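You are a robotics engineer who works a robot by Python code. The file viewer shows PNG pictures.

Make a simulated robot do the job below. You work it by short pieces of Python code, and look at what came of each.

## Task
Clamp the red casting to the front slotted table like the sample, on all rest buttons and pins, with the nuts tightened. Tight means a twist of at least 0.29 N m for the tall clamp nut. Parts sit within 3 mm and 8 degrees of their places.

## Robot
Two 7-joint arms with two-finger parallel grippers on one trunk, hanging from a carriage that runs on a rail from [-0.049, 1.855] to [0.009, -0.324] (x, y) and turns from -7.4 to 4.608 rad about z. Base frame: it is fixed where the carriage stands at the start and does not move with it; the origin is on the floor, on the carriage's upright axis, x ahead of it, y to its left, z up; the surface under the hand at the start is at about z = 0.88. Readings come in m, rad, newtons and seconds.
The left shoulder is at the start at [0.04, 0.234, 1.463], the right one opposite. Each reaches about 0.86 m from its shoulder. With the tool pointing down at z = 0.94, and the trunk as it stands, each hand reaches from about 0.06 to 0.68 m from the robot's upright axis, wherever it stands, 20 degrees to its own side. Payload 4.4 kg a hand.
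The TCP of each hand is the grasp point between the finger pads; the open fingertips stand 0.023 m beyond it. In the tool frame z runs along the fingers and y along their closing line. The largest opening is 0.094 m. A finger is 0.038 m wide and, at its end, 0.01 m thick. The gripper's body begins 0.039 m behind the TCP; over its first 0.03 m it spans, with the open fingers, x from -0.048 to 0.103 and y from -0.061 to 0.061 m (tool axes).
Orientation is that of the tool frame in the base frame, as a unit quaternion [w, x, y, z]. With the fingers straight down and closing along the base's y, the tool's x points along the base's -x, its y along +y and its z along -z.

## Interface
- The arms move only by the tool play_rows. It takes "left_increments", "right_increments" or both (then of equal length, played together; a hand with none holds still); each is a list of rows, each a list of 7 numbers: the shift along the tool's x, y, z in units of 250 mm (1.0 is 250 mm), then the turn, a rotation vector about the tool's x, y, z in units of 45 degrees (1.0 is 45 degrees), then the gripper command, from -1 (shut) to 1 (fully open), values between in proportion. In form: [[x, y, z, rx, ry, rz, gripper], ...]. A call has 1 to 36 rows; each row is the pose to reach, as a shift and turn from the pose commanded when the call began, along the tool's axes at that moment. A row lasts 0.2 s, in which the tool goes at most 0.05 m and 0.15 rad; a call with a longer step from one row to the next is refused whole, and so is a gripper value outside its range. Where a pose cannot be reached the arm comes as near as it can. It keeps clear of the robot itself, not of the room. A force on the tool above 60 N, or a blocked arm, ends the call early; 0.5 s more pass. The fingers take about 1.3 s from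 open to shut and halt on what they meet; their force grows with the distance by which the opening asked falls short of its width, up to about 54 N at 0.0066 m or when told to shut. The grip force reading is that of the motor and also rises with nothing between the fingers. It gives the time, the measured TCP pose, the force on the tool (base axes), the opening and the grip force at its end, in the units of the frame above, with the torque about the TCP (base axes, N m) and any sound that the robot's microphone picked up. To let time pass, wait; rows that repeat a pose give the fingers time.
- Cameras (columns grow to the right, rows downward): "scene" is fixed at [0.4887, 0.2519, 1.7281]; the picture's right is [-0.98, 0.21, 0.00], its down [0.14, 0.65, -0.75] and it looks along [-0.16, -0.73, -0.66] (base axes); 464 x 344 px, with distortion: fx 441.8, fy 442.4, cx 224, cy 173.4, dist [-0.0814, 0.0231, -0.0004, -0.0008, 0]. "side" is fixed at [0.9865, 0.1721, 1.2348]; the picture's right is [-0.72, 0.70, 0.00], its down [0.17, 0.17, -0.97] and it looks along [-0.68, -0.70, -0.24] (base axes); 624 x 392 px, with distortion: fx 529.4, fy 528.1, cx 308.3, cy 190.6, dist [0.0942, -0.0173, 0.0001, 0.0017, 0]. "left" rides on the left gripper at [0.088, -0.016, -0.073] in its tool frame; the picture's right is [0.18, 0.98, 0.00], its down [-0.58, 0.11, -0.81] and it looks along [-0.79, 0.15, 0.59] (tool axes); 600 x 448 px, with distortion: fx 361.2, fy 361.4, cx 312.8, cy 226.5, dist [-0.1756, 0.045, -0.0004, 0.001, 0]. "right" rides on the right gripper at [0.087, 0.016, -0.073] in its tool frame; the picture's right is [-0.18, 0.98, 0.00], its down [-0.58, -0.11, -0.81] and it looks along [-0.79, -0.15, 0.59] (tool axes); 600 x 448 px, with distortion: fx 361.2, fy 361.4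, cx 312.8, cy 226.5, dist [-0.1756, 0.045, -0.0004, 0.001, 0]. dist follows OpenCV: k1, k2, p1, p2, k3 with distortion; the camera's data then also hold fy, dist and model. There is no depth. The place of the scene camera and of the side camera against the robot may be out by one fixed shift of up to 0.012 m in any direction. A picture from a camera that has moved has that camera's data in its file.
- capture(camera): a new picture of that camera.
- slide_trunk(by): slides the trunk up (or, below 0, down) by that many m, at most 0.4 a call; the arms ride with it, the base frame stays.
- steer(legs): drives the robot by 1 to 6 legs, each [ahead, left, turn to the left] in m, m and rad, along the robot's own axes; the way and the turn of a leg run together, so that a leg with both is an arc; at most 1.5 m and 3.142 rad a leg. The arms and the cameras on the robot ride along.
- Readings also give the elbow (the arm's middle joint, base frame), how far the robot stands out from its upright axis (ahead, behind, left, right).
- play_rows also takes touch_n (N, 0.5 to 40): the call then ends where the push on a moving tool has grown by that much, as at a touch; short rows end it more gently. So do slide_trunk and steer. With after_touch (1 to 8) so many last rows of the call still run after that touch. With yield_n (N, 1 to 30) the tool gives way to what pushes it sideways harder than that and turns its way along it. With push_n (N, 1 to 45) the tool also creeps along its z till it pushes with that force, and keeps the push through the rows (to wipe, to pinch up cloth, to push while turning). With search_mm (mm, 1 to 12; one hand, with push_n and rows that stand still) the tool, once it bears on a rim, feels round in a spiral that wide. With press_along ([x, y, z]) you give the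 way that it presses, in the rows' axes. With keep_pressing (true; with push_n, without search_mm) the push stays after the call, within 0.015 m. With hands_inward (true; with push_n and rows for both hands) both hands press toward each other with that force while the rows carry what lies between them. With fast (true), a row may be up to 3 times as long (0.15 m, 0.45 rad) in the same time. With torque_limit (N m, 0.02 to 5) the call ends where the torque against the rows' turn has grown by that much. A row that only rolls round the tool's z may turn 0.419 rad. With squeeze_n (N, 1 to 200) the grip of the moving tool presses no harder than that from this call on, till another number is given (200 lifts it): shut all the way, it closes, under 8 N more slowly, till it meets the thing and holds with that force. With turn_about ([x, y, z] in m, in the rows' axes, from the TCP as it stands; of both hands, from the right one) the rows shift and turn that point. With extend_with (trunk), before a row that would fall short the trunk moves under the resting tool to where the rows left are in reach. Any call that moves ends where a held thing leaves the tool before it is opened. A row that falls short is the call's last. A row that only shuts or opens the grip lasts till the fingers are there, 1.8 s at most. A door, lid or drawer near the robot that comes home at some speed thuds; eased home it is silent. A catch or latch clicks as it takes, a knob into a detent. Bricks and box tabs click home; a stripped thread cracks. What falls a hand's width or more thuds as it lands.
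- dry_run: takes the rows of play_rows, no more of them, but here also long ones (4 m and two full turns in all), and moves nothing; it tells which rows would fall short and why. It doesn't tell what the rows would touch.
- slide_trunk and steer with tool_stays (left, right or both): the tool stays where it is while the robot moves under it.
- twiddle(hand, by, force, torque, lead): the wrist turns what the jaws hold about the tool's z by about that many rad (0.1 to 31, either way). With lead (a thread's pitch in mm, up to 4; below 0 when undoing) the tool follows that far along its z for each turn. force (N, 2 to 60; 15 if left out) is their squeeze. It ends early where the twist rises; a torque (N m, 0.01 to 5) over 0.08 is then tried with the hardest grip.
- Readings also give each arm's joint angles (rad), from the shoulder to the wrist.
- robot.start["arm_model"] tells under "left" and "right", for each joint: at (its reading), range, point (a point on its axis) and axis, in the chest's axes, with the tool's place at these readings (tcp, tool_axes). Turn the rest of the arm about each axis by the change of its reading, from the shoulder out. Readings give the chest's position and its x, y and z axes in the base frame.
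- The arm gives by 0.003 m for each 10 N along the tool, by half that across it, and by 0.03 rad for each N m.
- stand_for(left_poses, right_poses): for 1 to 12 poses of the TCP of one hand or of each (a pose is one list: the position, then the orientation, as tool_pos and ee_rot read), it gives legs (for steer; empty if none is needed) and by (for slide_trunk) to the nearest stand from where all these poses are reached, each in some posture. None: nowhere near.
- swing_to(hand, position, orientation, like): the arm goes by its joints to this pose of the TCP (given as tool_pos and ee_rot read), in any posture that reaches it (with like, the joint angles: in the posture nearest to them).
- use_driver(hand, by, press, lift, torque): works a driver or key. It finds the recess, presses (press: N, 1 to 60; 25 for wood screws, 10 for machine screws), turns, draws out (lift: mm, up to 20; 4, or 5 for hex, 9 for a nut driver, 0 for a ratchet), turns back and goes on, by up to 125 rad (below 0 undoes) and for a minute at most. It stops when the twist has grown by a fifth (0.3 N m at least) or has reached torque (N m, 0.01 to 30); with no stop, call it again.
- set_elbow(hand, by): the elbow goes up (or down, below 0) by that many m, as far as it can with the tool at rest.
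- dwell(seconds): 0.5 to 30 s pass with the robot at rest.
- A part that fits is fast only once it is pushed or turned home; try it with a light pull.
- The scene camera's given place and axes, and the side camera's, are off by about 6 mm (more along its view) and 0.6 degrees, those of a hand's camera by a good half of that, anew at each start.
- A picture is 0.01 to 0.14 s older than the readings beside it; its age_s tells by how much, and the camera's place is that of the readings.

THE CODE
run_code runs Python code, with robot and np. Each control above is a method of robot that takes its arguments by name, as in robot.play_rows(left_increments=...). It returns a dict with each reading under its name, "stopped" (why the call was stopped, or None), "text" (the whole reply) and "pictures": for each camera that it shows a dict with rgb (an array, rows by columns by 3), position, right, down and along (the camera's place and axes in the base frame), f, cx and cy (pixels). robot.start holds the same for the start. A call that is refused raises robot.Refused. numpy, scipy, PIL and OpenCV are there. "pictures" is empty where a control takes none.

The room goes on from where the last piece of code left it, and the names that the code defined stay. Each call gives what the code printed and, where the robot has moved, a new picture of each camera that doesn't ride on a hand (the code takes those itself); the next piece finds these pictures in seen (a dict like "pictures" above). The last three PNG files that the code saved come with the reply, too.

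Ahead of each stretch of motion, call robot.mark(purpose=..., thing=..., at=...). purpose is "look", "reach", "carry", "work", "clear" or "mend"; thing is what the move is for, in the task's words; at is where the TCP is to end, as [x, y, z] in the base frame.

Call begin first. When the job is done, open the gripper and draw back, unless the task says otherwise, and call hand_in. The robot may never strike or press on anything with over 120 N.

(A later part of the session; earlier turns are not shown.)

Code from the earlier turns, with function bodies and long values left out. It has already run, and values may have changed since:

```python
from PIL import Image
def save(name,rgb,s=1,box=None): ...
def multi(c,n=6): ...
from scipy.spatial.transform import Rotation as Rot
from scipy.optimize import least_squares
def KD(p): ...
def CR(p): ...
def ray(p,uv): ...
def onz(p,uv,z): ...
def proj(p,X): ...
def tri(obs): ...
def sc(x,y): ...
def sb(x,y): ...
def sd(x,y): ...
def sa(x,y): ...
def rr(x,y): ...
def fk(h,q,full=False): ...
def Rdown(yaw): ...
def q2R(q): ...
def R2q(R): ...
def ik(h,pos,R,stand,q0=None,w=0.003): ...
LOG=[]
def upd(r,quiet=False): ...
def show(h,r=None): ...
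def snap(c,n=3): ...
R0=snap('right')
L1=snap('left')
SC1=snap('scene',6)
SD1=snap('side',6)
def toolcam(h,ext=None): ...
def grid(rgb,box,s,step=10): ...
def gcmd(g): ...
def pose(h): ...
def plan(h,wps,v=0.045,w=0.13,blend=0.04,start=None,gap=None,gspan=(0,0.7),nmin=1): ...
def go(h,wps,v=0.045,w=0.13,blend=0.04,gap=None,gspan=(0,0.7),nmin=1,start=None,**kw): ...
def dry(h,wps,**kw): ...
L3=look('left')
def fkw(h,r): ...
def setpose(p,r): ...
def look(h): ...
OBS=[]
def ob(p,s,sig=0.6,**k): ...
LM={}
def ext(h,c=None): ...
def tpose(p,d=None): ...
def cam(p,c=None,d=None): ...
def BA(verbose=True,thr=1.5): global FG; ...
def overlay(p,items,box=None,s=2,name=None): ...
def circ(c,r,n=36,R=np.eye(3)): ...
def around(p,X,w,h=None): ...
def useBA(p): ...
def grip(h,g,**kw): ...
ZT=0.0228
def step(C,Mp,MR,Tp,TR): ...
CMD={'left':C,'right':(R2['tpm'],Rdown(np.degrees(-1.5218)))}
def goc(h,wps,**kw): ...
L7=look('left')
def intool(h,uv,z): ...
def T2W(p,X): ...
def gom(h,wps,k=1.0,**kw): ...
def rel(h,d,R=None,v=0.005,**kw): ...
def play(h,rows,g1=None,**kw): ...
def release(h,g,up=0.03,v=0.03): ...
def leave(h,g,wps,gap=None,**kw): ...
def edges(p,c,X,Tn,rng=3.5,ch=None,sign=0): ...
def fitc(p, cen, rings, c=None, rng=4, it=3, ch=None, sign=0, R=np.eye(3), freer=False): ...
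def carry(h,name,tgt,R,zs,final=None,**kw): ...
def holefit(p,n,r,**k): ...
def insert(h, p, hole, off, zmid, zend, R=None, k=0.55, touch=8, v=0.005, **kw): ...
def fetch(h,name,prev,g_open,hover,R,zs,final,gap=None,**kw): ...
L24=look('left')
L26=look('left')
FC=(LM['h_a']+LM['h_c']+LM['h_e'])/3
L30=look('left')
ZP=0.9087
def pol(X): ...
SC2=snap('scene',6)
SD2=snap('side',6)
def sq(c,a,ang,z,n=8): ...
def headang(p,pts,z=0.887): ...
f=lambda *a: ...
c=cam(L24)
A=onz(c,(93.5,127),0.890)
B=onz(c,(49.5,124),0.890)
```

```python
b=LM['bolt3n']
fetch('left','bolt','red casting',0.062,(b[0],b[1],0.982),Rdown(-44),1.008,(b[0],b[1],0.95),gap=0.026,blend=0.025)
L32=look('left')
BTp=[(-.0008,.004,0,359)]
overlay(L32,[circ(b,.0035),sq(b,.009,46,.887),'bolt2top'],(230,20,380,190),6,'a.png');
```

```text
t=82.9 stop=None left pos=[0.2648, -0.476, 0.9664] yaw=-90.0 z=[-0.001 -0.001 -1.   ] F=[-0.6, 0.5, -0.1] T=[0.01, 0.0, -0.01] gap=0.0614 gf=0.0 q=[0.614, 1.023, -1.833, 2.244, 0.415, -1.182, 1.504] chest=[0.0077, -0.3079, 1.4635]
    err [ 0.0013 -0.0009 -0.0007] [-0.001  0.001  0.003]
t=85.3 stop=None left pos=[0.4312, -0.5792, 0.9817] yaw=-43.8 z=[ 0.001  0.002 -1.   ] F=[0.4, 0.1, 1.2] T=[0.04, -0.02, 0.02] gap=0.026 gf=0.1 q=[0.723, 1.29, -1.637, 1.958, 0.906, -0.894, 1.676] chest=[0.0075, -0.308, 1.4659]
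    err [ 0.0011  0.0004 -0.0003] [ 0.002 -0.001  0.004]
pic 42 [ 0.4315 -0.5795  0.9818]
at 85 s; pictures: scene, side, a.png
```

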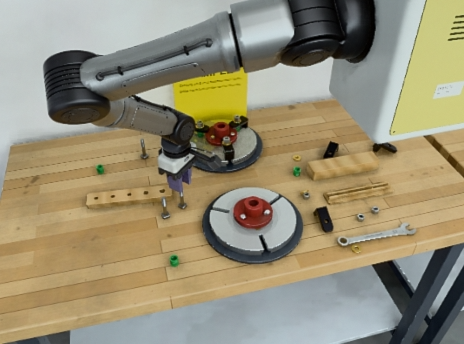

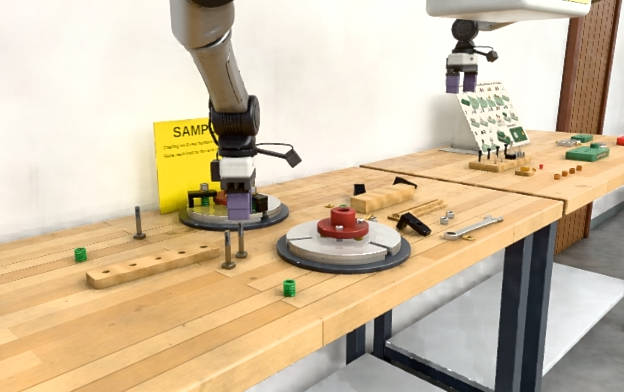

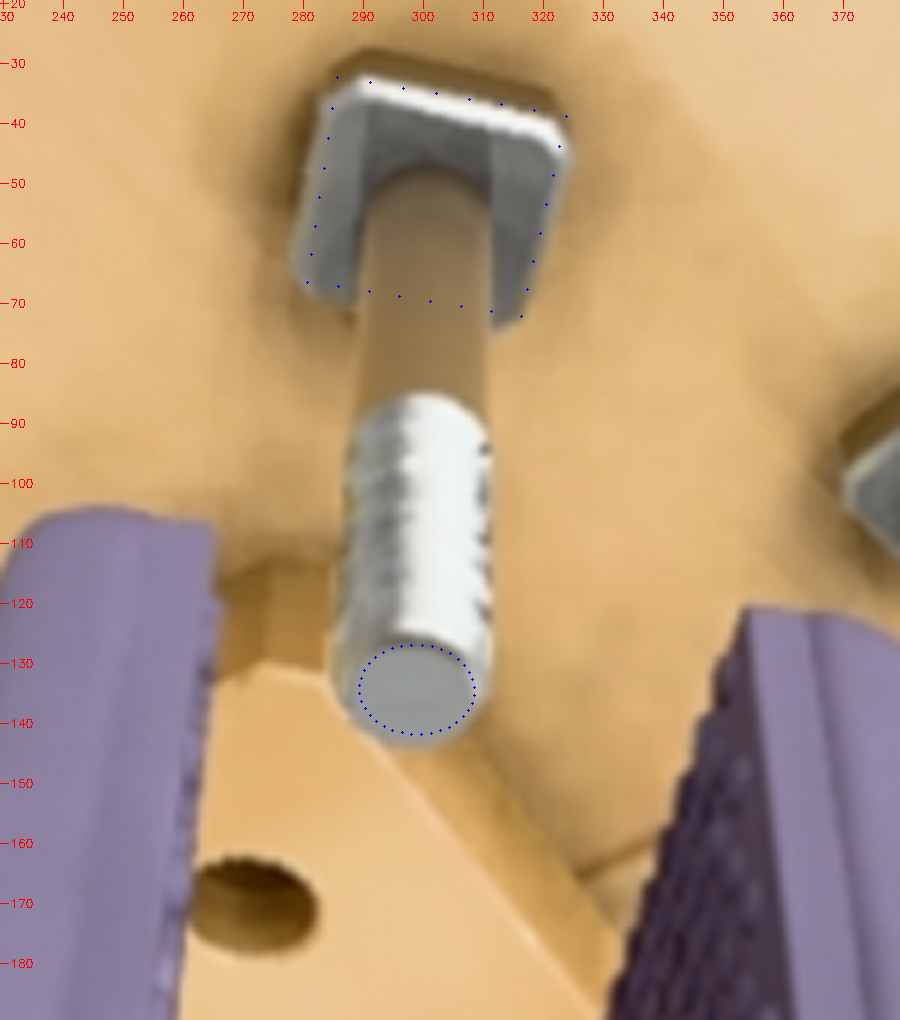

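```python
def fitsq(p,cen,ang,z,sides,a=.01,rng=3,c=None):
    # sides: list of (outward normal deg rel. to ang, t0, t1)
    c=c or cam(p);x=np.array([cen[0]*1e3,cen[1]*1e3,ang,a*1e3])
    def pts(x):
        X=[];T=[]
        for s,t0,t1 in sides:
            q=np.radians(x[2]+s);n=np.array([np.cos(q),np.sin(q),0]);t=np.array([-n[1],n[0],0])
            for u in np.linspace(t0,t1,9): X.append([x[0]/1e3,x[1]/1e3,z]+n*x[3]/1e3+t*u);T.append(t)
        return np.array(X),np.array(T)
    for k in range(3):
        e,n,w=edges(p,c,*pts(x),max(1.5,rng/(k+1)));w=np.clip(w/np.median(w),.1,1)
        s=least_squares(lambda x:np.r_[w*((proj(c,pts(x)[0])-e)*n).sum(1),(x[3]-a*1e3)*.3],x,loss='soft_l1',f_scale=.4);x=s.x
    print('   sq',x.round(2),'rms %.2f'%np.sqrt(np.mean(s.fun**2)));return x
SIDES=[(90,-.007,.007),(-90,-.007,.007),(180,-.006,.006)]
x=fitsq(L32,b,-44,.8868,SIDES)
ob(L32,1,.5,bolt3n=(298.6,135.0));BA(False);useBA(L32);b=LM['bolt3n'];print(b)
gom('left',[((b[0],b[1],b[2]+ZT-0.021),Rdown(-44))],k=0.7,v=0.02,gap=0.02)
grip('left',0.0,squeeze_n=200)
L33=look('left');x=fitsq(L33,b,x[2],.8868,SIDES,rng=4)
overlay(L33,[circ(b,.004),sq(x[:2]/1e3,x[3]/1e3,x[2],.8868)],(250,40,360,220),6,'a.png');
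```

```text
sq [ 430.27 -580.58  -46.96    9.81] rms 0.17
FG [0.001  0.0186 0.0228] chi 103.3 201
[ 0.4302 -0.5798  0.9484]
t=86.6 stop=None left pos=[0.4319, -0.5803, 0.9488] yaw=-43.9 z=[ 0.001  0.004 -1.   ] F=[-0.9, 0.1, -1.0] T=[-0.02, -0.01, 0.02] gap=0.0202 gf=0.1 q=[0.679, 1.229, -1.642, 1.866, 0.88, -0.843, 1.677] chest=[0.0075, -0.3081, 1.4659]
    err [ 0.0027 -0.0004 -0.0016] [ 0.004 -0.001  0.002]
t=87.5 stop=None left pos=[0.4318, -0.5804, 0.9488] yaw=-43.9 z=[ 0.001  0.004 -1.   ] F=[-0.7, 0.1, 0.5] T=[0.0, -0.03, -0.03] gap=0.0087 gf=53.6 q=[0.679, 1.229, -1.642, 1.866, 0.88, -0.843, 1.677] chest=[0.0075, -0.3081, 1.4659]
    err [ 0.0026 -0.0005 -0.0016] [ 0.004 -0.001  0.002]
pic 43 [ 0.4305 -0.5807  0.9487]
   sq [ 429.97 -580.97  -48.12    9.78] rms 0.18
at 88 s; pictures: scene, side, a.png
```

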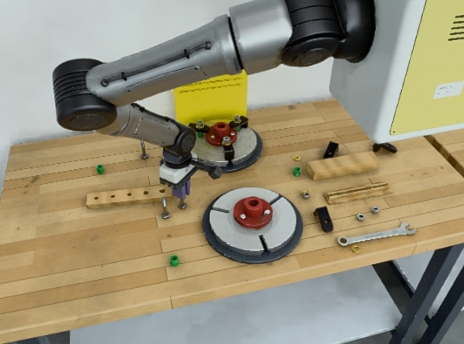

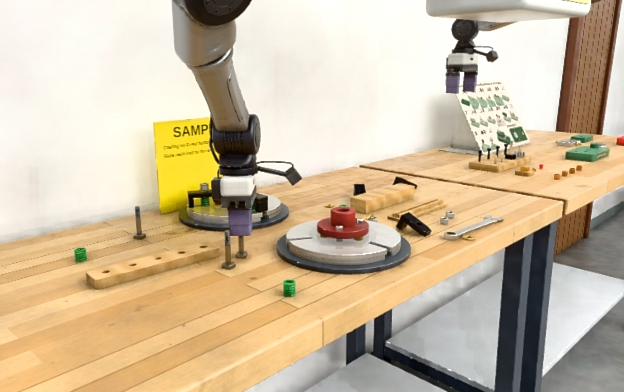

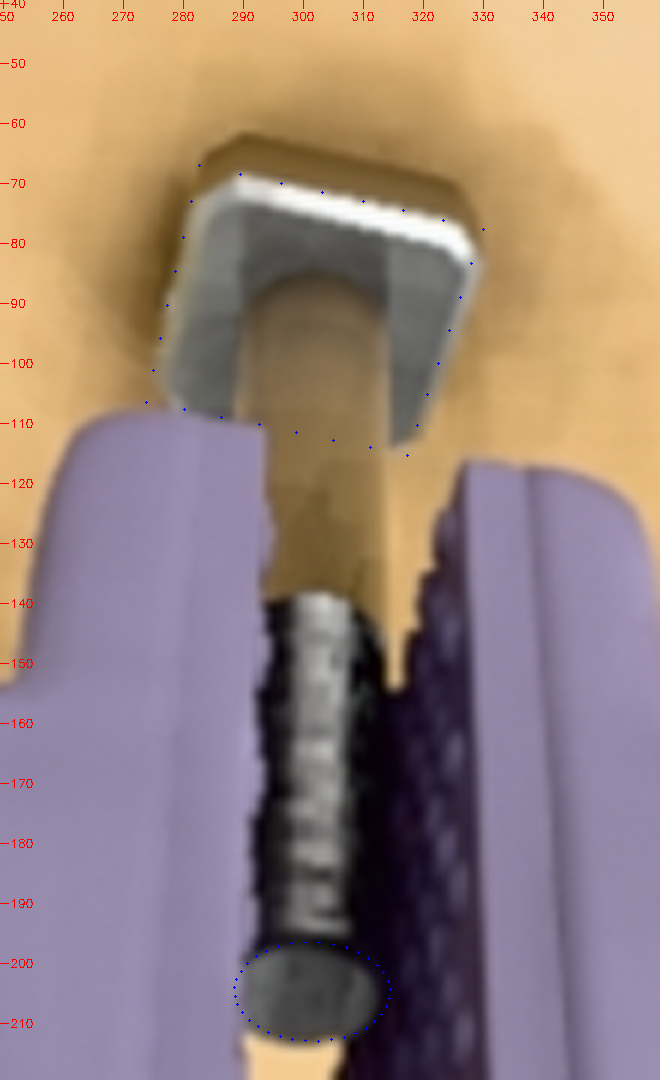

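```python
FC=np.array([0.2629,-0.4767,ZP]);TH={'A':-28.6,'B':91.4,'C':211.4}
def sp(k,r,z=ZP,lat=0):
    a=np.radians(TH[k]);return np.array([FC[0]+r*np.cos(a)-lat*np.sin(a),FC[1]+r*np.sin(a)+lat*np.cos(a),z])
def yawof(R): return np.degrees(np.arctan2(-R[1,0],-R[0,0]))
def slotpts(k,hw=.006):
    return np.array([sp(k,r,lat=l) for r in np.linspace(.0617,.108,16) for l in(-hw,hw)]+[sp(k,.0617,lat=l) for l in np.linspace(-hw,hw,5)])
def slotxy(k,X):
    a=np.radians(TH[k]);d=np.array(X)-FC;return np.array([d[0]*np.cos(a)+d[1]*np.sin(a),-d[0]*np.sin(a)+d[1]*np.cos(a),X[2]])
tp,tR=tpose(L33);hd_t=tR.T@(np.array([x[0]/1e3,x[1]/1e3,.8868])-tp);dang=x[2]-yawof(tR);zpick=tp[2];print(hd_t,dang)
Rt=Rdown(TH['A']-dang);tg=sp('A',.1245)-Rt@hd_t;tg[2]=zpick+0.014
carry('left','bolt',tg,Rt,zpick+0.028,final=sp('A',.068,zpick+.01),blend=0.015,v=0.03)
L34=look('left');print(slotxy('A',T2W(L34,hd_t)))
def sqt(p,ht,da,a=.0098): 
    X=T2W(p,ht);return sq(X,a,yawof(tpose(p)[1])+da,X[2])
overlay(L34,[slotpts('A'),sqt(L34,hd_t,dang),circ(FC,.11,180)],(200,0,420,160),6,'a.png');
```

```text
[ 0.0001 -0.0008  0.0619] -4.237871137994162
t=89.1 stop=None left pos=[0.3728, -0.5336, 0.9614] yaw=-24.5 z=[ 0.005  0.003 -1.   ] F=[-0.3, 0.2, 0.0] T=[0.01, 0.03, 0.01] gap=0.0087 gf=54.3 q=[0.583, 1.216, -1.627, 2.059, 0.672, -0.955, 2.255] chest=[0.0087, -0.3083, 1.4665]
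    err [ 0.0002  0.002  -0.0013] [ 0.003 -0.005 -0.002]
pic 44 [ 0.3731 -0.5342  0.961 ]
[0.1244 0.0018 0.899 ]
at 89 s; pictures: scene, side, a.png
```

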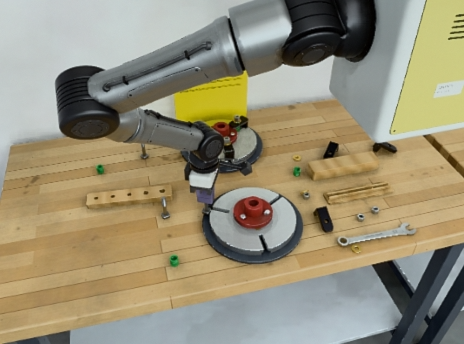

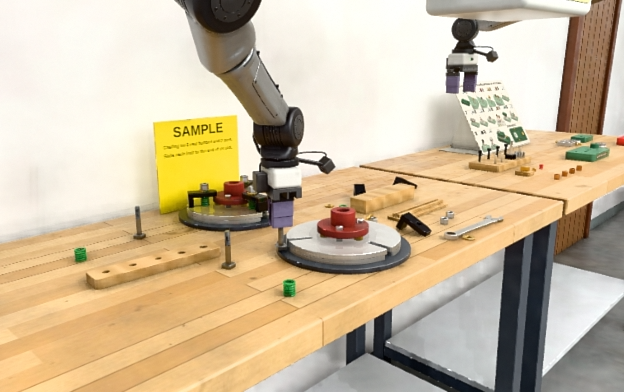

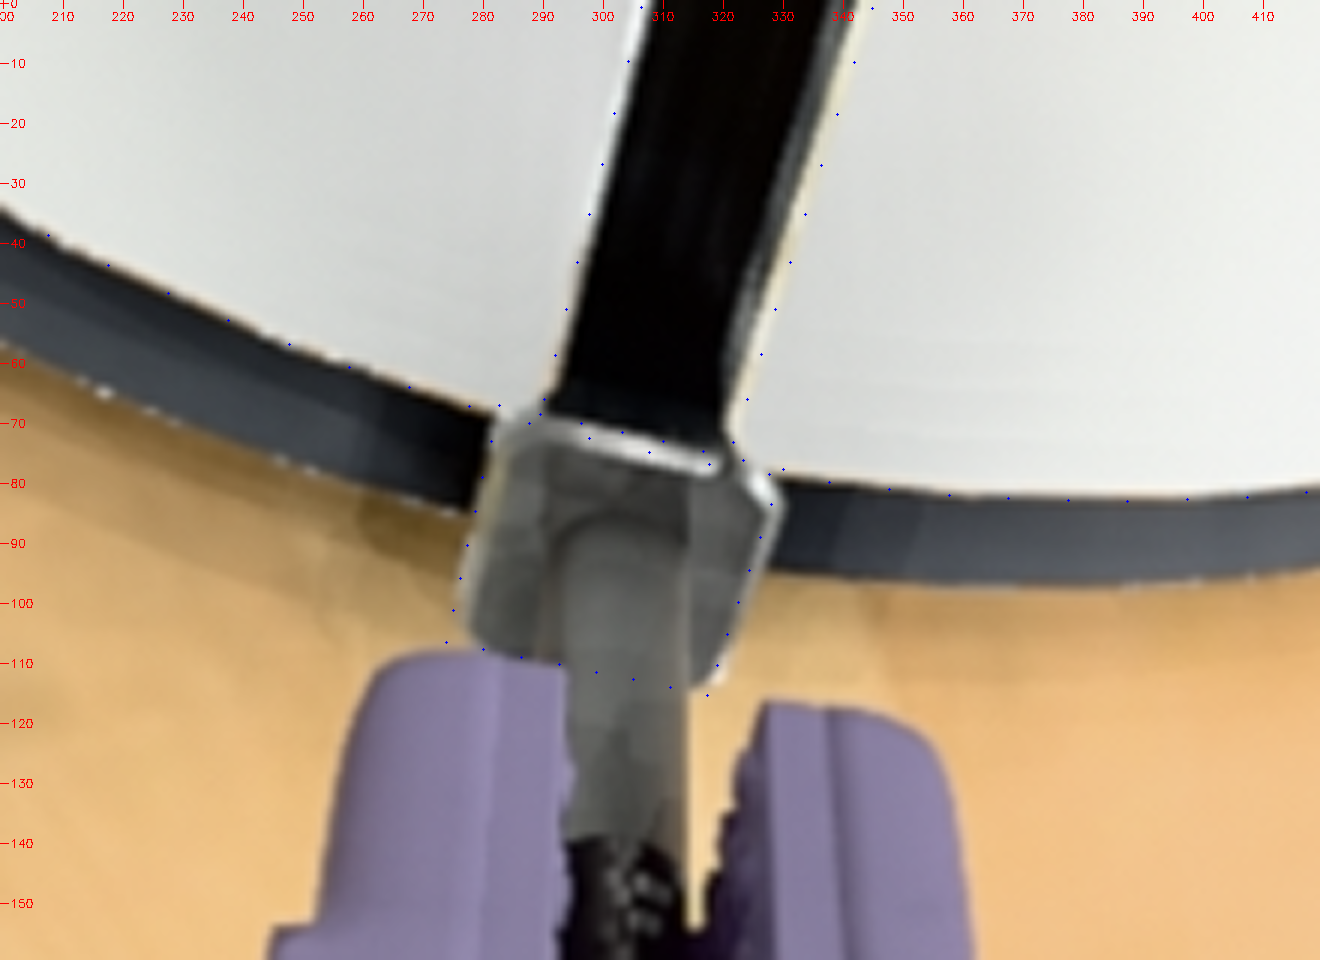

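```python
def slide(k,p,ht,dlat=0,z=None,kk=0.8,r0=0.1225):
    useBA(p);tp,tR=tpose(p);o=tR@ht;z=zpick+0.0108 if z is None else z
    a=sp(k,r0,lat=dlat)-o;b=sp(k,.062,lat=dlat)-o;a[2]=b[2]=z
    robot.mark(purpose='work',thing='bolt',at=[float(v) for v in sp(k,.067,z)])
    return gom('left',[(a,None),(b,None)],k=kk,v=0.005,blend=0.002,touch_n=8)
slide('A',L34,hd_t,dlat=-0.0002)
L35=look('left');print(slotxy('A',T2W(L35,hd_t)))
overlay(L35,[slotpts('A'),circ(FC,.11,180)],(200,0,420,230),4,'a.png');
```

```text
t=91.5 stop=stopped in row 10 (left hand): the force on the tool changed by as much as was asked; the commanded pose now lies on the row's line, as far along as the tool got left pos=[0.3486, -0.5223, 0.9589] yaw=-24.3 z=[ 0.002 -0.002 -1.   ] F=[0.3, 0.1, -2.6] T=[-0.01, 0.01, -0.04] gap=0.0084 gf=53.9 q=[0.543, 1.176, -1.618, 2.096, 0.597, -1.004, 2.337] chest=[0.0087, -0.3084, 1.4665]
    err [ 0.0009  0.0017 -0.0021] [-0.002 -0.002  0.   ]
pic 45 [ 0.3489 -0.5224  0.9583]
[0.0977 0.0001 0.8964]
at 92 s; pictures: scene, side, a.png
```

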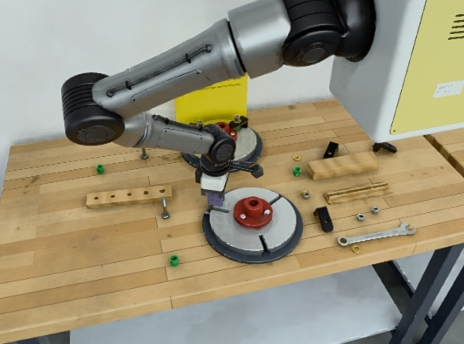

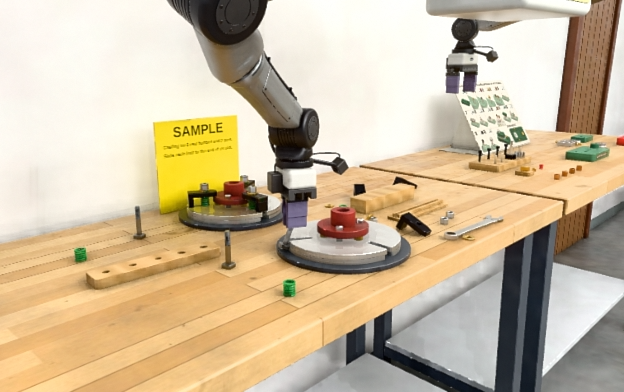

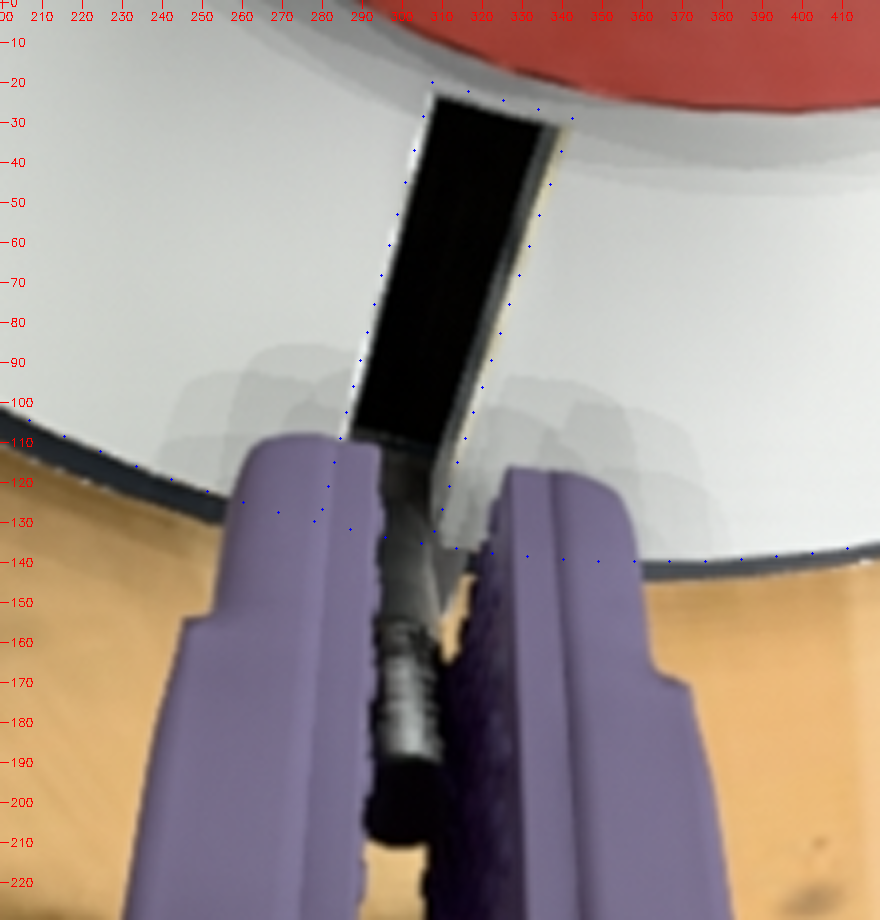

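```python
SD3=snap('side',6);SC3=snap('scene',6)
print(LOG[-1]['text'])
overlay(SD3,[sp('A',.11),sp('A',.11,.89),sp('A',.13,.89)],(265,195,325,265),14,'a.png')
im=L35['rgb'].astype(float);g=(255*(im/255)**0.5).astype(np.uint8);q=dict(L35);q['rgb']=g
overlay(q,[],(265,90,345,225),8,'b.png');overlay(SC3,[],(195,180,245,225),16,'c.png');
```

```text
time: 91.5
left_tool_pos: [0.3486, -0.5223, 0.9589]
left_ee_rot: [0.001, 0.211, 0.978, -0.001]
left_contact_force: [0.3, 0.1, -2.6]
left_wrist_torque: [-0.01, 0.01, -0.04]
left_finger_gap: 0.0084
left_grip_force: 53.9
left_joint angles: [0.543, 1.176, -1.618, 2.096, 0.597, -1.004, 2.337]
left_elbow: [0.583, -0.4061, 1.318]
right_tool_pos: [-0.509, -0.6957, 1.1597]
right_ee_rot: [0.001, 0.689, 0.725, 0.0]
right_contact_force: [0.3, -0.4, -0.3]
right_wrist_torque: [0.02, 0.01, 0.0]
right_finger_gap: 0.0937
right_grip_force: 0.1
right_joint angles: [-0.297, 1.482, -0.049, 1.885, 1.375, -1.271, 0.332]
right_elbow: [-0.5975, -0.3972, 1.4231]
left joints allow a turn about the tool's z of: [5.76, -0.698]
trunk travel left (down, up): [-0.603, 0.167]
robot x, y, heading: [0.0071, -0.3097, -1.522]
stands out: [0.411, 0.094, 0.639, 0.674]
chest position: [0.0087, -0.3084, 1.4665]
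chest axes: [[0.049, -0.9988, 0.0001], [0.9988, 0.049, -0.0001], [0.0001, 0.0001, 1.0]]
stopped in row 10 (left hand): the force on the tool changed by as much as was asked; the commanded pose now lies on the row's line, as far along as the tool got
at 92 s; pictures: a.png, b.png, c.png
```

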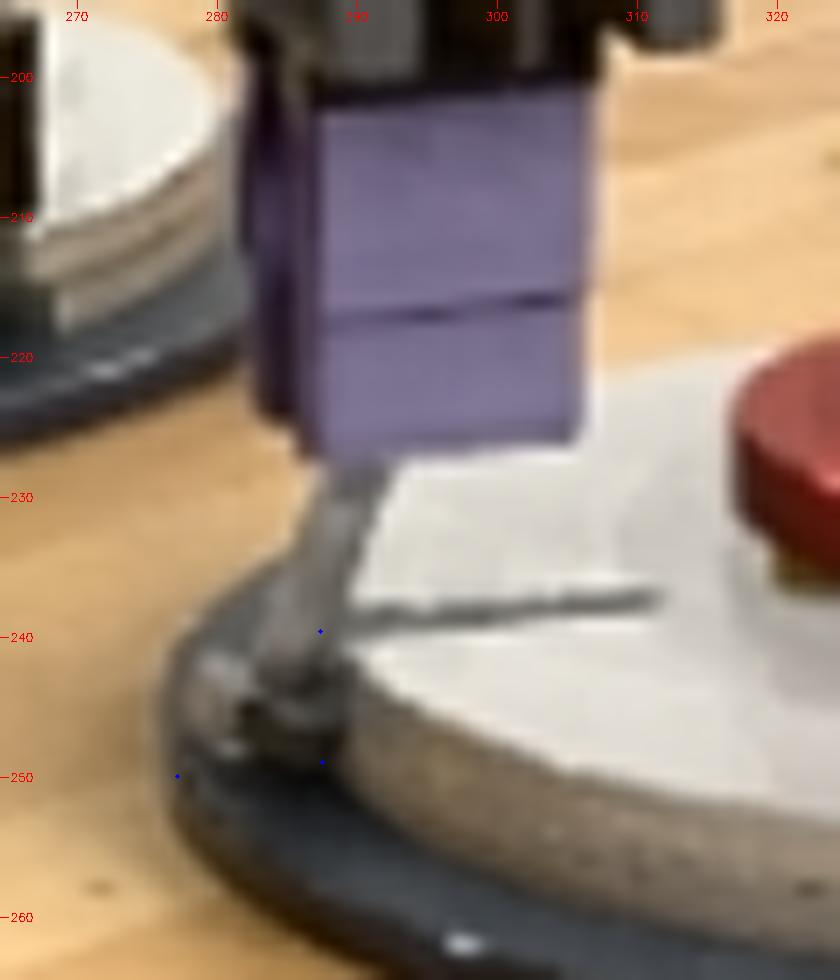

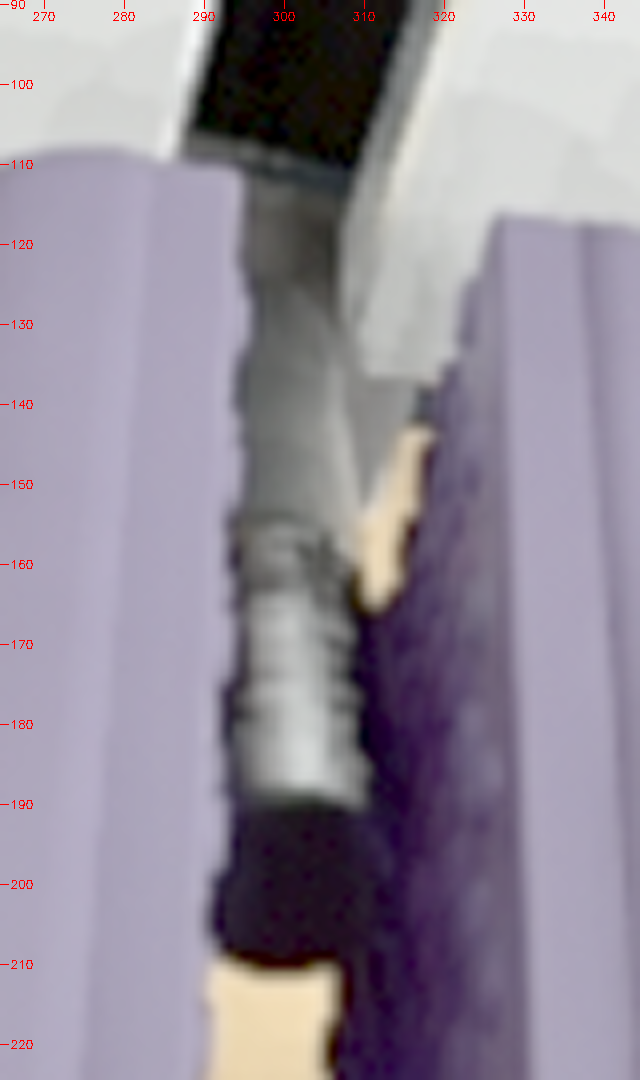

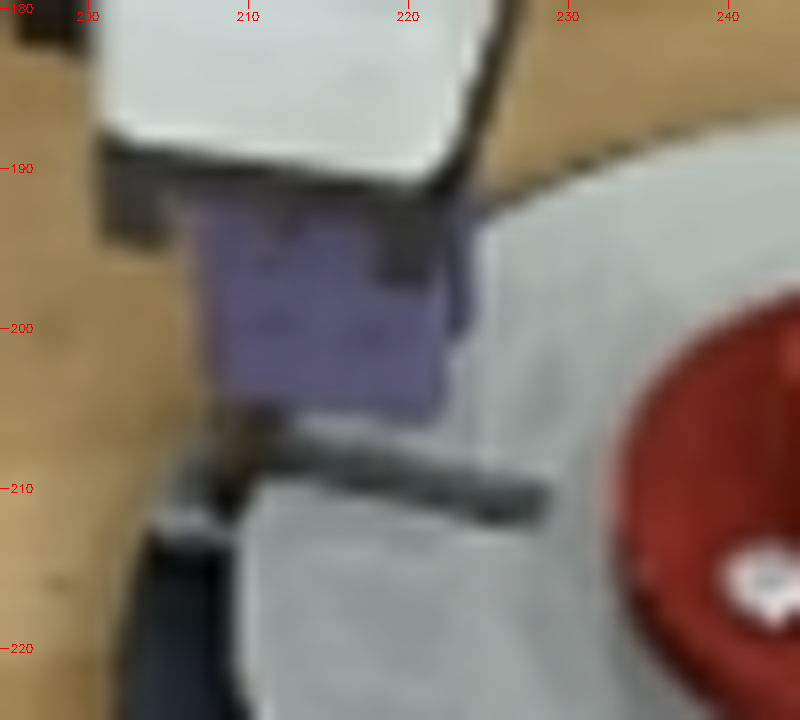

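```python
def onslot(p,uv,k='A',lat=0):
    c=cam(p);d=ray(c,uv);a=np.radians(TH[k]);n=np.array([-np.sin(a),np.cos(a),0]);o=c['position']
    return slotxy(k,o+d*((FC+n*lat-o)@n)/(d@n))
A=onslot(SD3,(290.2,227.8));B=onslot(SD3,(286.0,241.5));print(A,B,np.degrees(np.arctan2(B[0]-A[0],A[2]-B[2])))
print('TCP',slotxy('A',L35['tpm']))
# sample's base and plate from the close picture
SCn=np.array([LM['scast'][0],LM['scast'][1],ZP]);c=cam(L24)
def ringfit(uvs,z=None,r=None,cen=SCn):
    out=[]
    for uv in uvs:
        if z is not None: X=onz(c,uv,z);out.append(np.linalg.norm((X-cen)[:2]))
        else:
            zs=np.linspace(.87,.92,501);e=[abs(np.linalg.norm((onz(c,uv,q)-cen)[:2])-r) for q in zs];out.append(zs[np.argmin(e)])
    return np.array(out)
r1=ringfit([(100,156),(120,161.3)],z=ZP-.0005);print('plate r',r1);R_=r1.mean()+.0005
print('layer',ringfit([(100,140.5),(120,146.5),(30,137.5)],r=R_),'foot',ringfit([(100,128),(120,133.5),(30,126.3)],r=R_))
r2=ringfit([(50,83),(100,87.5)],z=.880);print('base r',r2,'top',ringfit([(50,93),(100,98.2)],r=r2.mean()-.0005))
def boltmodel(foot,tilt,k='A'):
    a=np.radians(TH[k]);Rk=Rot.from_euler('z',a).as_matrix()@Rot.from_euler('y',-tilt,degrees=True).as_matrix()
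    X=np.vstack([sq([0,0],.0098,0,0,5),sq([0,0],.0098,0,.007,5),circ([0,0,.0684],.004,16),circ([0,0,.0684-.0255],.005,16),circ([0,0,.007],.005,16)])
    return X@Rk.T+foot
foot=sp('A',.119,.8935)
overlay(SD3,[boltmodel(foot,19)],(270,205,310,260),16,'a.png');overlay(q,[boltmodel(foot,19)],(265,90,345,225),7,'b.png');
```

```text
[0.1042 0.     0.9315] [ 0.1127 -0.      0.9052] 17.854163299482895
TCP [0.0974 0.001  0.9583]
plate r [0.1089 0.1089]
layer [0.8983 0.8989 0.9   ] foot [0.8892 0.8899 0.8901]
base r [0.1287 0.1288] top [0.8882 0.8876]
at 92 s; pictures: a.png, b.png
```

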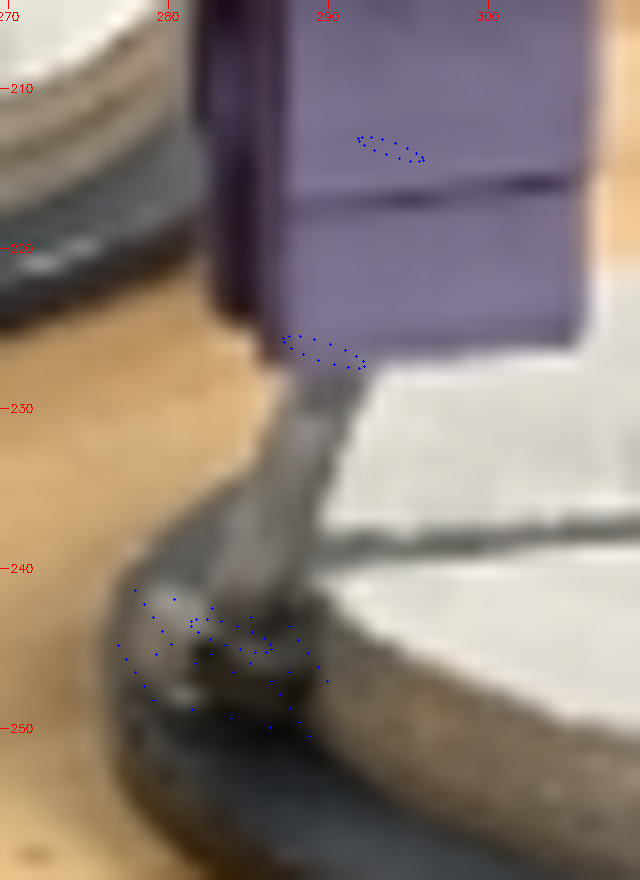

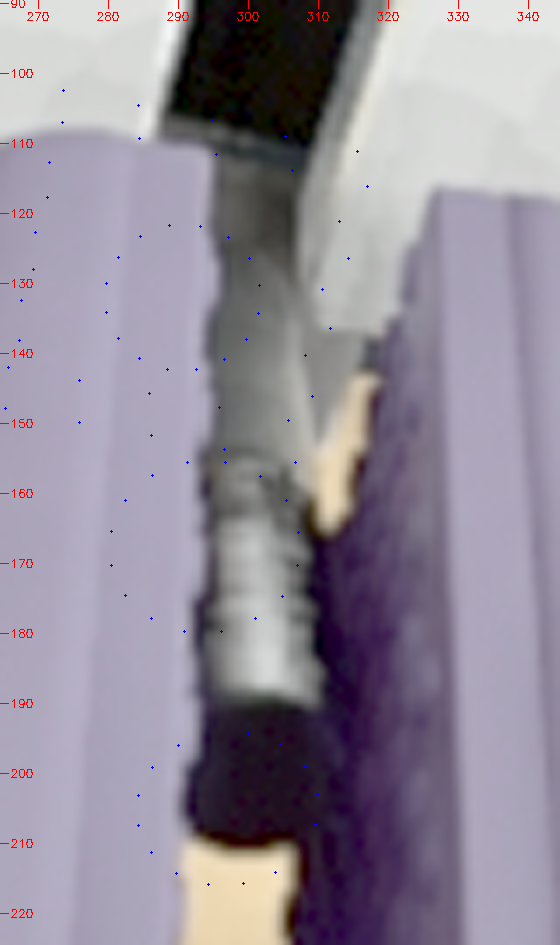

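```python
a=np.radians(TH['A']);nA=np.array([-np.sin(a),np.cos(a),0])
piv=sp('A',.1077,.890);c,Rc=CMD['left'];m=L35['tpm'];err=m-c
W=[]
for t in(6,12,18):
    Q=Rot.from_rotvec(nA*np.radians(t)).as_matrix();W.append((piv+Q@(m-piv)-err*0.7+[0,0,0.0003],Q@Rc))
robot.mark(purpose='mend',thing='bolt',at=[float(v) for v in W[-1][0]])
goc('left',W,v=0.005,w=0.06,blend=0.003)
L36=look('left');print(slotxy('A',L36['tpm']))
SD4=snap('side',6);foot=sp('A',.1175,.890)
overlay(SD4,[boltmodel(foot,0)],(260,205,310,260),14,'a.png');overlay(L36,[boltmodel(foot,0),slotpts('A')],(250,70,360,225),6,'b.png');
```

```text
t=93.5 stop=None left pos=[0.3681, -0.5322, 0.9595] yaw=-24.2 z=[-0.271  0.148 -0.951] F=[0.0, 0.2, -1.1] T=[-0.01, 0.02, -0.01] gap=0.0084 gf=53.9 q=[0.616, 1.237, -1.623, 1.943, 1.19, -0.761, 1.833] chest=[0.0088, -0.3084, 1.4665]
    err [ 0.0011  0.0017 -0.0008] [-0.001  0.    -0.001]
pic 48 [ 0.368  -0.5319  0.9586]
[0.1187 0.0018 0.9586]
at 94 s; pictures: scene, side, a.png, b.png
```

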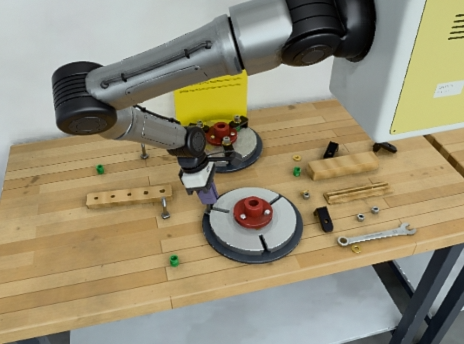

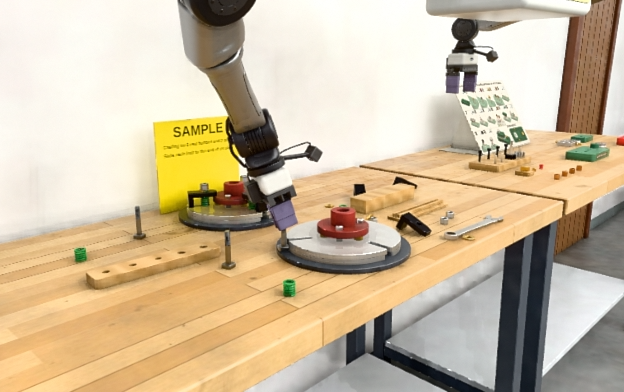

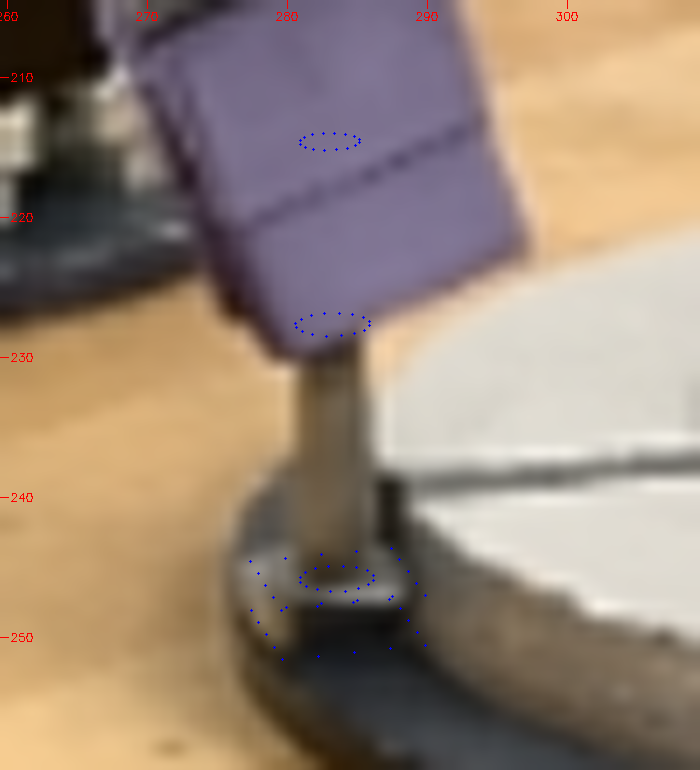

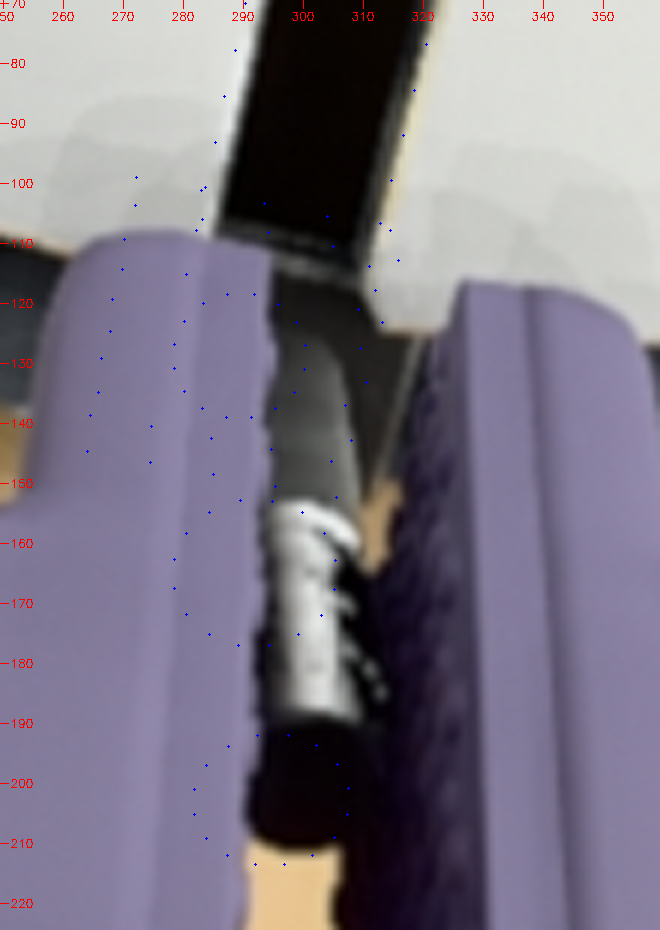

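```python
grip('left',0.032)
tg=sp('A',.1195,.958,lat=.0015)
robot.mark(purpose='mend',thing='bolt',at=[float(v) for v in tg])
gom('left',[(tg,Rdown(TH['A']-90))],k=0.5)
L37=look('left');print(slotxy('A',L37['tpm']))
foot=sp('A',.120,.8895,lat=.0018)
overlay(L37,[boltmodel(foot,0),slotpts('A'),circ(FC,.11,180)],(200,30,380,230),6,'b.png');
```

```text
t=94.3 stop=None left pos=[0.3681, -0.5322, 0.9595] yaw=-24.2 z=[-0.271  0.148 -0.951] F=[0.8, -0.1, 0.6] T=[0.02, -0.02, 0.01] gap=0.0325 gf=0.0 q=[0.616, 1.237, -1.623, 1.943, 1.19, -0.761, 1.833] chest=[0.0088, -0.3084, 1.4665]
    err [ 0.0011  0.0017 -0.0008] [-0.001  0.    -0.001]
t=97.7 stop=None left pos=[0.3677, -0.5325, 0.9591] yaw=-118.5 z=[-0.001  0.002 -1.   ] F=[-0.3, 0.1, -1.6] T=[-0.01, 0.03, 0.02] gap=0.0325 gf=0.1 q=[0.764, 1.194, -1.857, 2.058, 0.648, -0.904, 0.705] chest=[0.0088, -0.3084, 1.4662]
    err [-0.0003  0.0009  0.0007] [0.002 0.001 0.002]
pic 50 [ 0.3675 -0.5322  0.958 ]
[0.1184 0.0013 0.958 ]
at 98 s; pictures: scene, side, b.png
```

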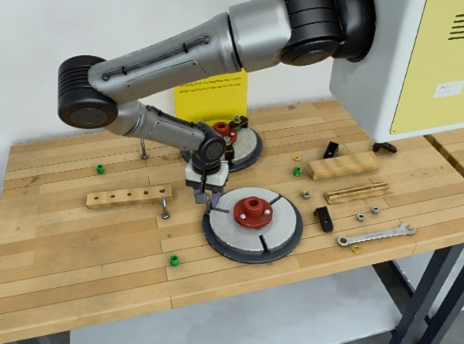

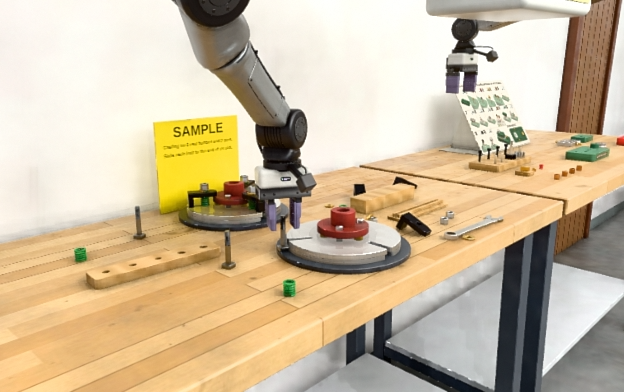

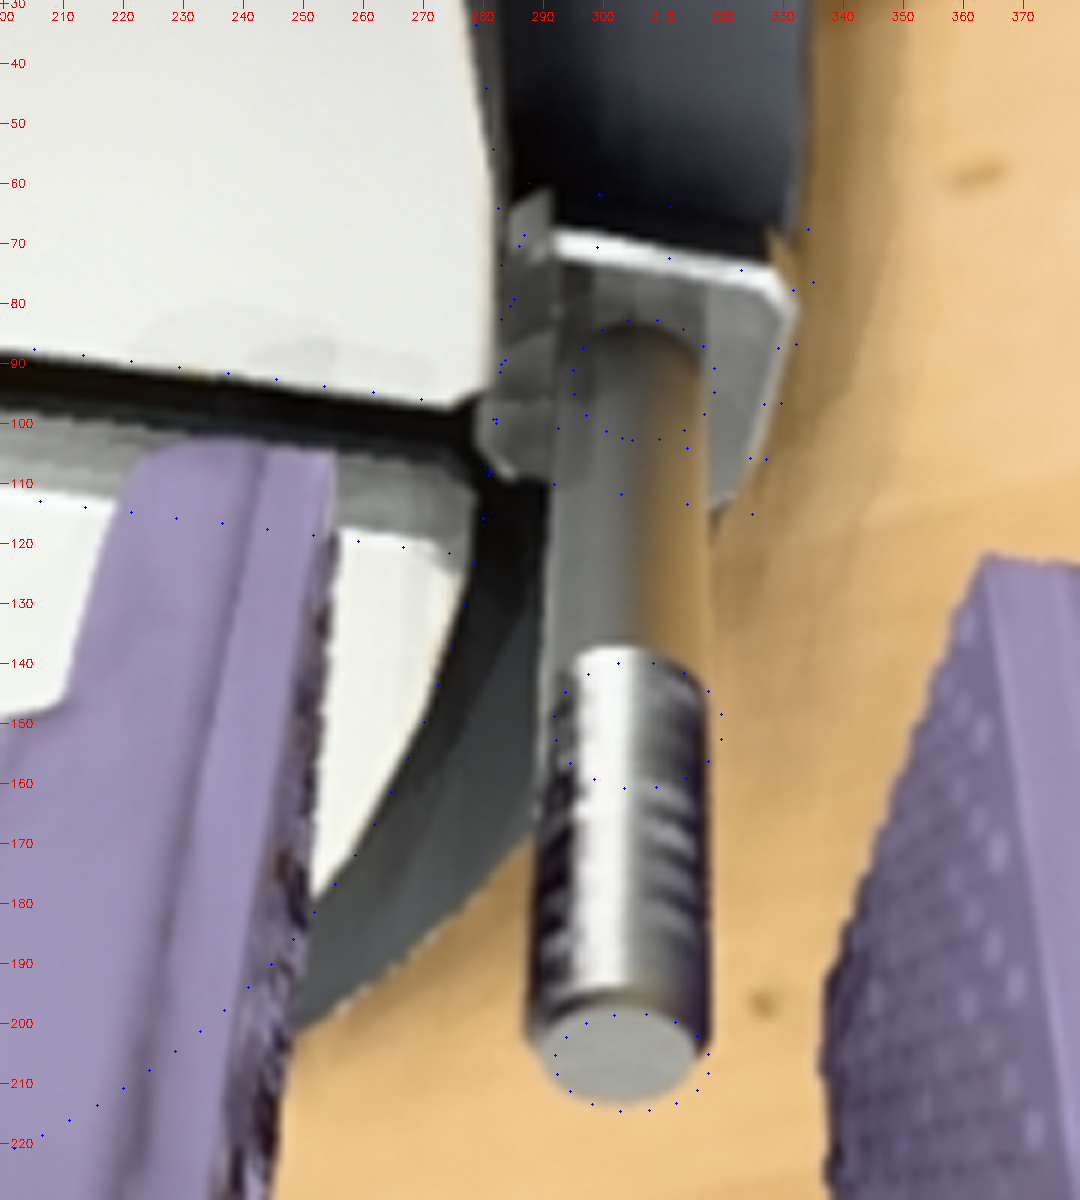

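```python
c=cam(L37);print('mouth corner',slotxy('A',onz(c,(291.5,60.5),.8893)))
x=fitsq(L37,sp('A',.1192,lat=.002),TH['A']-90,.8961,[(90,-.006,.006),(180,-.004,.006)],rng=3);print(slotxy('A',[x[0]/1e3,x[1]/1e3,.8961]))
t=onz(c,(302.5,205.2),.9577);print('top',slotxy('A',t))
er=sp('A',1)-sp('A',0)
d=CMD['left'][1].T@(er*0.0008)/.25
play('left',[[d[0],d[1],0,0,0,0,gcmd(0.02)],[d[0],d[1],0,0,0,0,-1]],0.0,squeeze_n=200)
L38=look('left');tp,tR=tpose(L38)
x=fitsq(L38,sp('A',.1192,lat=.002),TH['A']-90,.8961,[(90,-.006,.006),(180,-.004,.006)],rng=3);X=np.array([x[0]/1e3,x[1]/1e3,.8961]);print(slotxy('A',X),slotxy('A',tp))
hd_t=tR.T@(X-tp);print(hd_t)
overlay(L38,[sq(X,.0098,x[2],.8961),slotpts('A'),circ(FC,.11,180)],(200,30,380,230),5,'b.png');
```

```text
mouth corner [0.1118 0.0116 0.8893]
   sq [ 368.74 -531.99 -120.05   10.  ] rms 0.11
[0.1194 0.0021 0.8961]
top [0.1192 0.0022 0.9577]
t=98.9 stop=None left pos=[0.3676, -0.5326, 0.9588] yaw=-118.5 z=[-0.001  0.002 -1.   ] F=[1.1, 0.1, 0.4] T=[0.01, -0.01, 0.03] gap=0.0085 gf=54.2 q=[0.764, 1.192, -1.857, 2.058, 0.648, -0.904, 0.705] chest=[0.0088, -0.3083, 1.4662]
    err [-0.0011  0.0012  0.0004] [0.002 0.001 0.002]
pic 51 [ 0.3673 -0.5323  0.9578]
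   sq [ 367.8  -531.53 -119.99   10.  ] rms 0.11
[0.1183 0.0021 0.8961] [0.1182 0.0012 0.9578]
[0.0009 0.0003 0.0617]
at 99 s; pictures: scene, side, b.png
```

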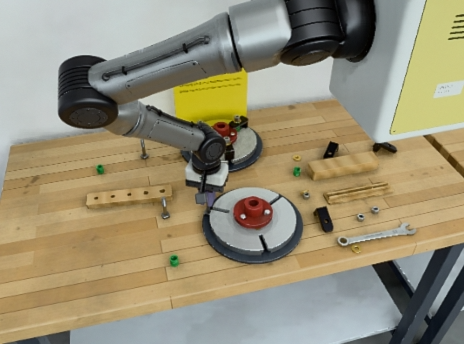

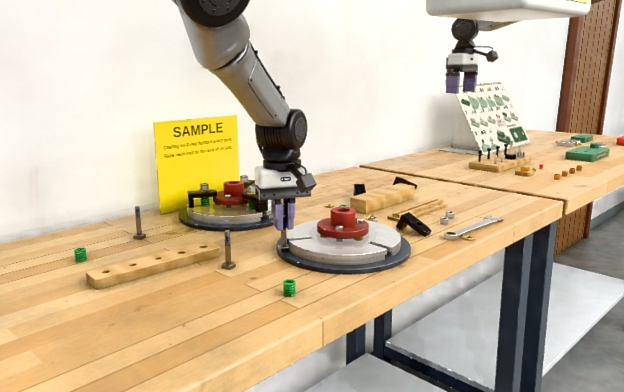

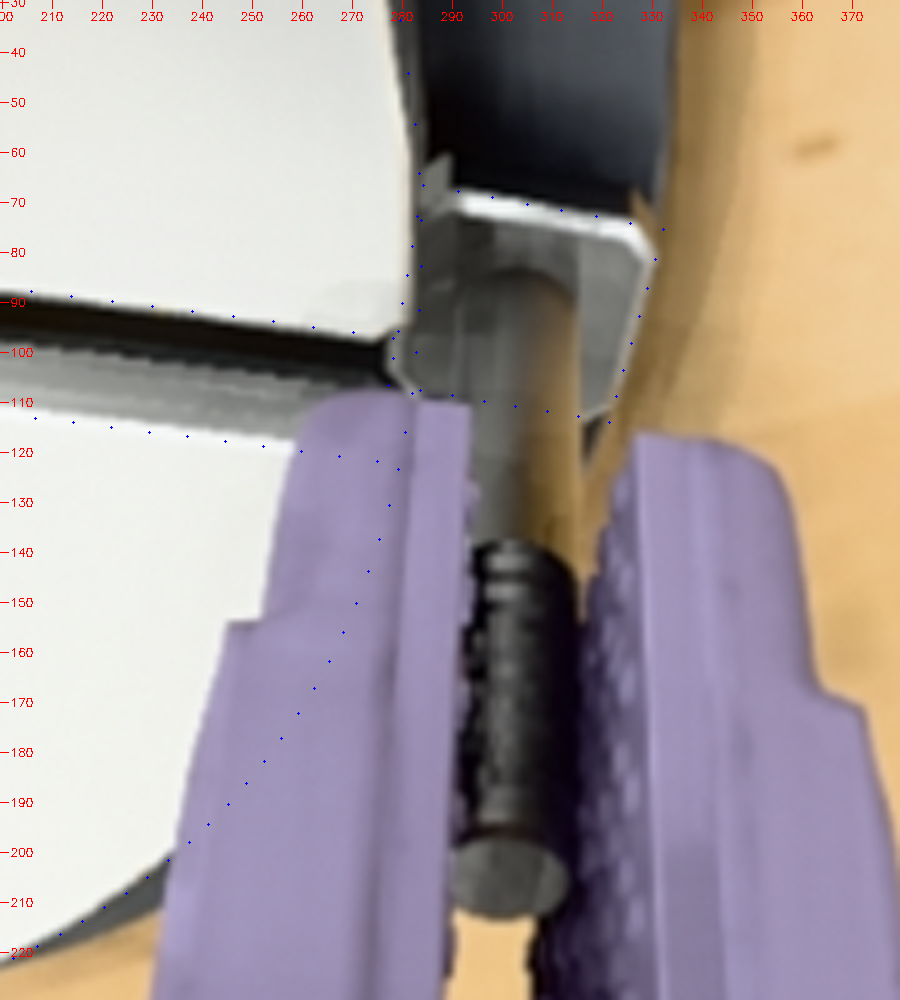

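```python
el=sp('A',0,lat=1)-sp('A',0);c,Rc=CMD['left'];Rn=Rot.from_euler('z',1.2,degrees=True).as_matrix()@Rc
robot.mark(purpose='work',thing='bolt',at=[float(v) for v in sp('A',.067,.958)])
goc('left',[(c-el*0.0021-er*0.0005+[0,0,0.0003],Rn),(c-el*0.0021-er*0.02+[0,0,0.0003],Rn)],v=0.003,blend=0.001,touch_n=8)
L39=look('left');print(slotxy('A',T2W(L39,hd_t)))
overlay(L39,[sqt(L39,hd_t,-1.4),slotpts('A'),circ(FC,.11,180)],(200,30,380,230),5,'b.png');
```

```text
t=101.4 stop=None left pos=[0.349, -0.5251, 0.9569] yaw=-117.5 z=[-0.001  0.002 -1.   ] F=[-1.2, -0.1, -0.5] T=[0.02, -0.01, -0.05] gap=0.0085 gf=54.4 q=[0.738, 1.166, -1.845, 2.086, 0.609, -0.944, 0.775] chest=[0.0087, -0.3083, 1.4662]
    err [-0.0011  0.001  -0.0018] [ 0.002  0.001 -0.001]
pic 52 [ 0.3496 -0.5257  0.957 ]
[ 0.0997 -0.0005  0.8954]
at 101 s; pictures: scene, side, b.png
```

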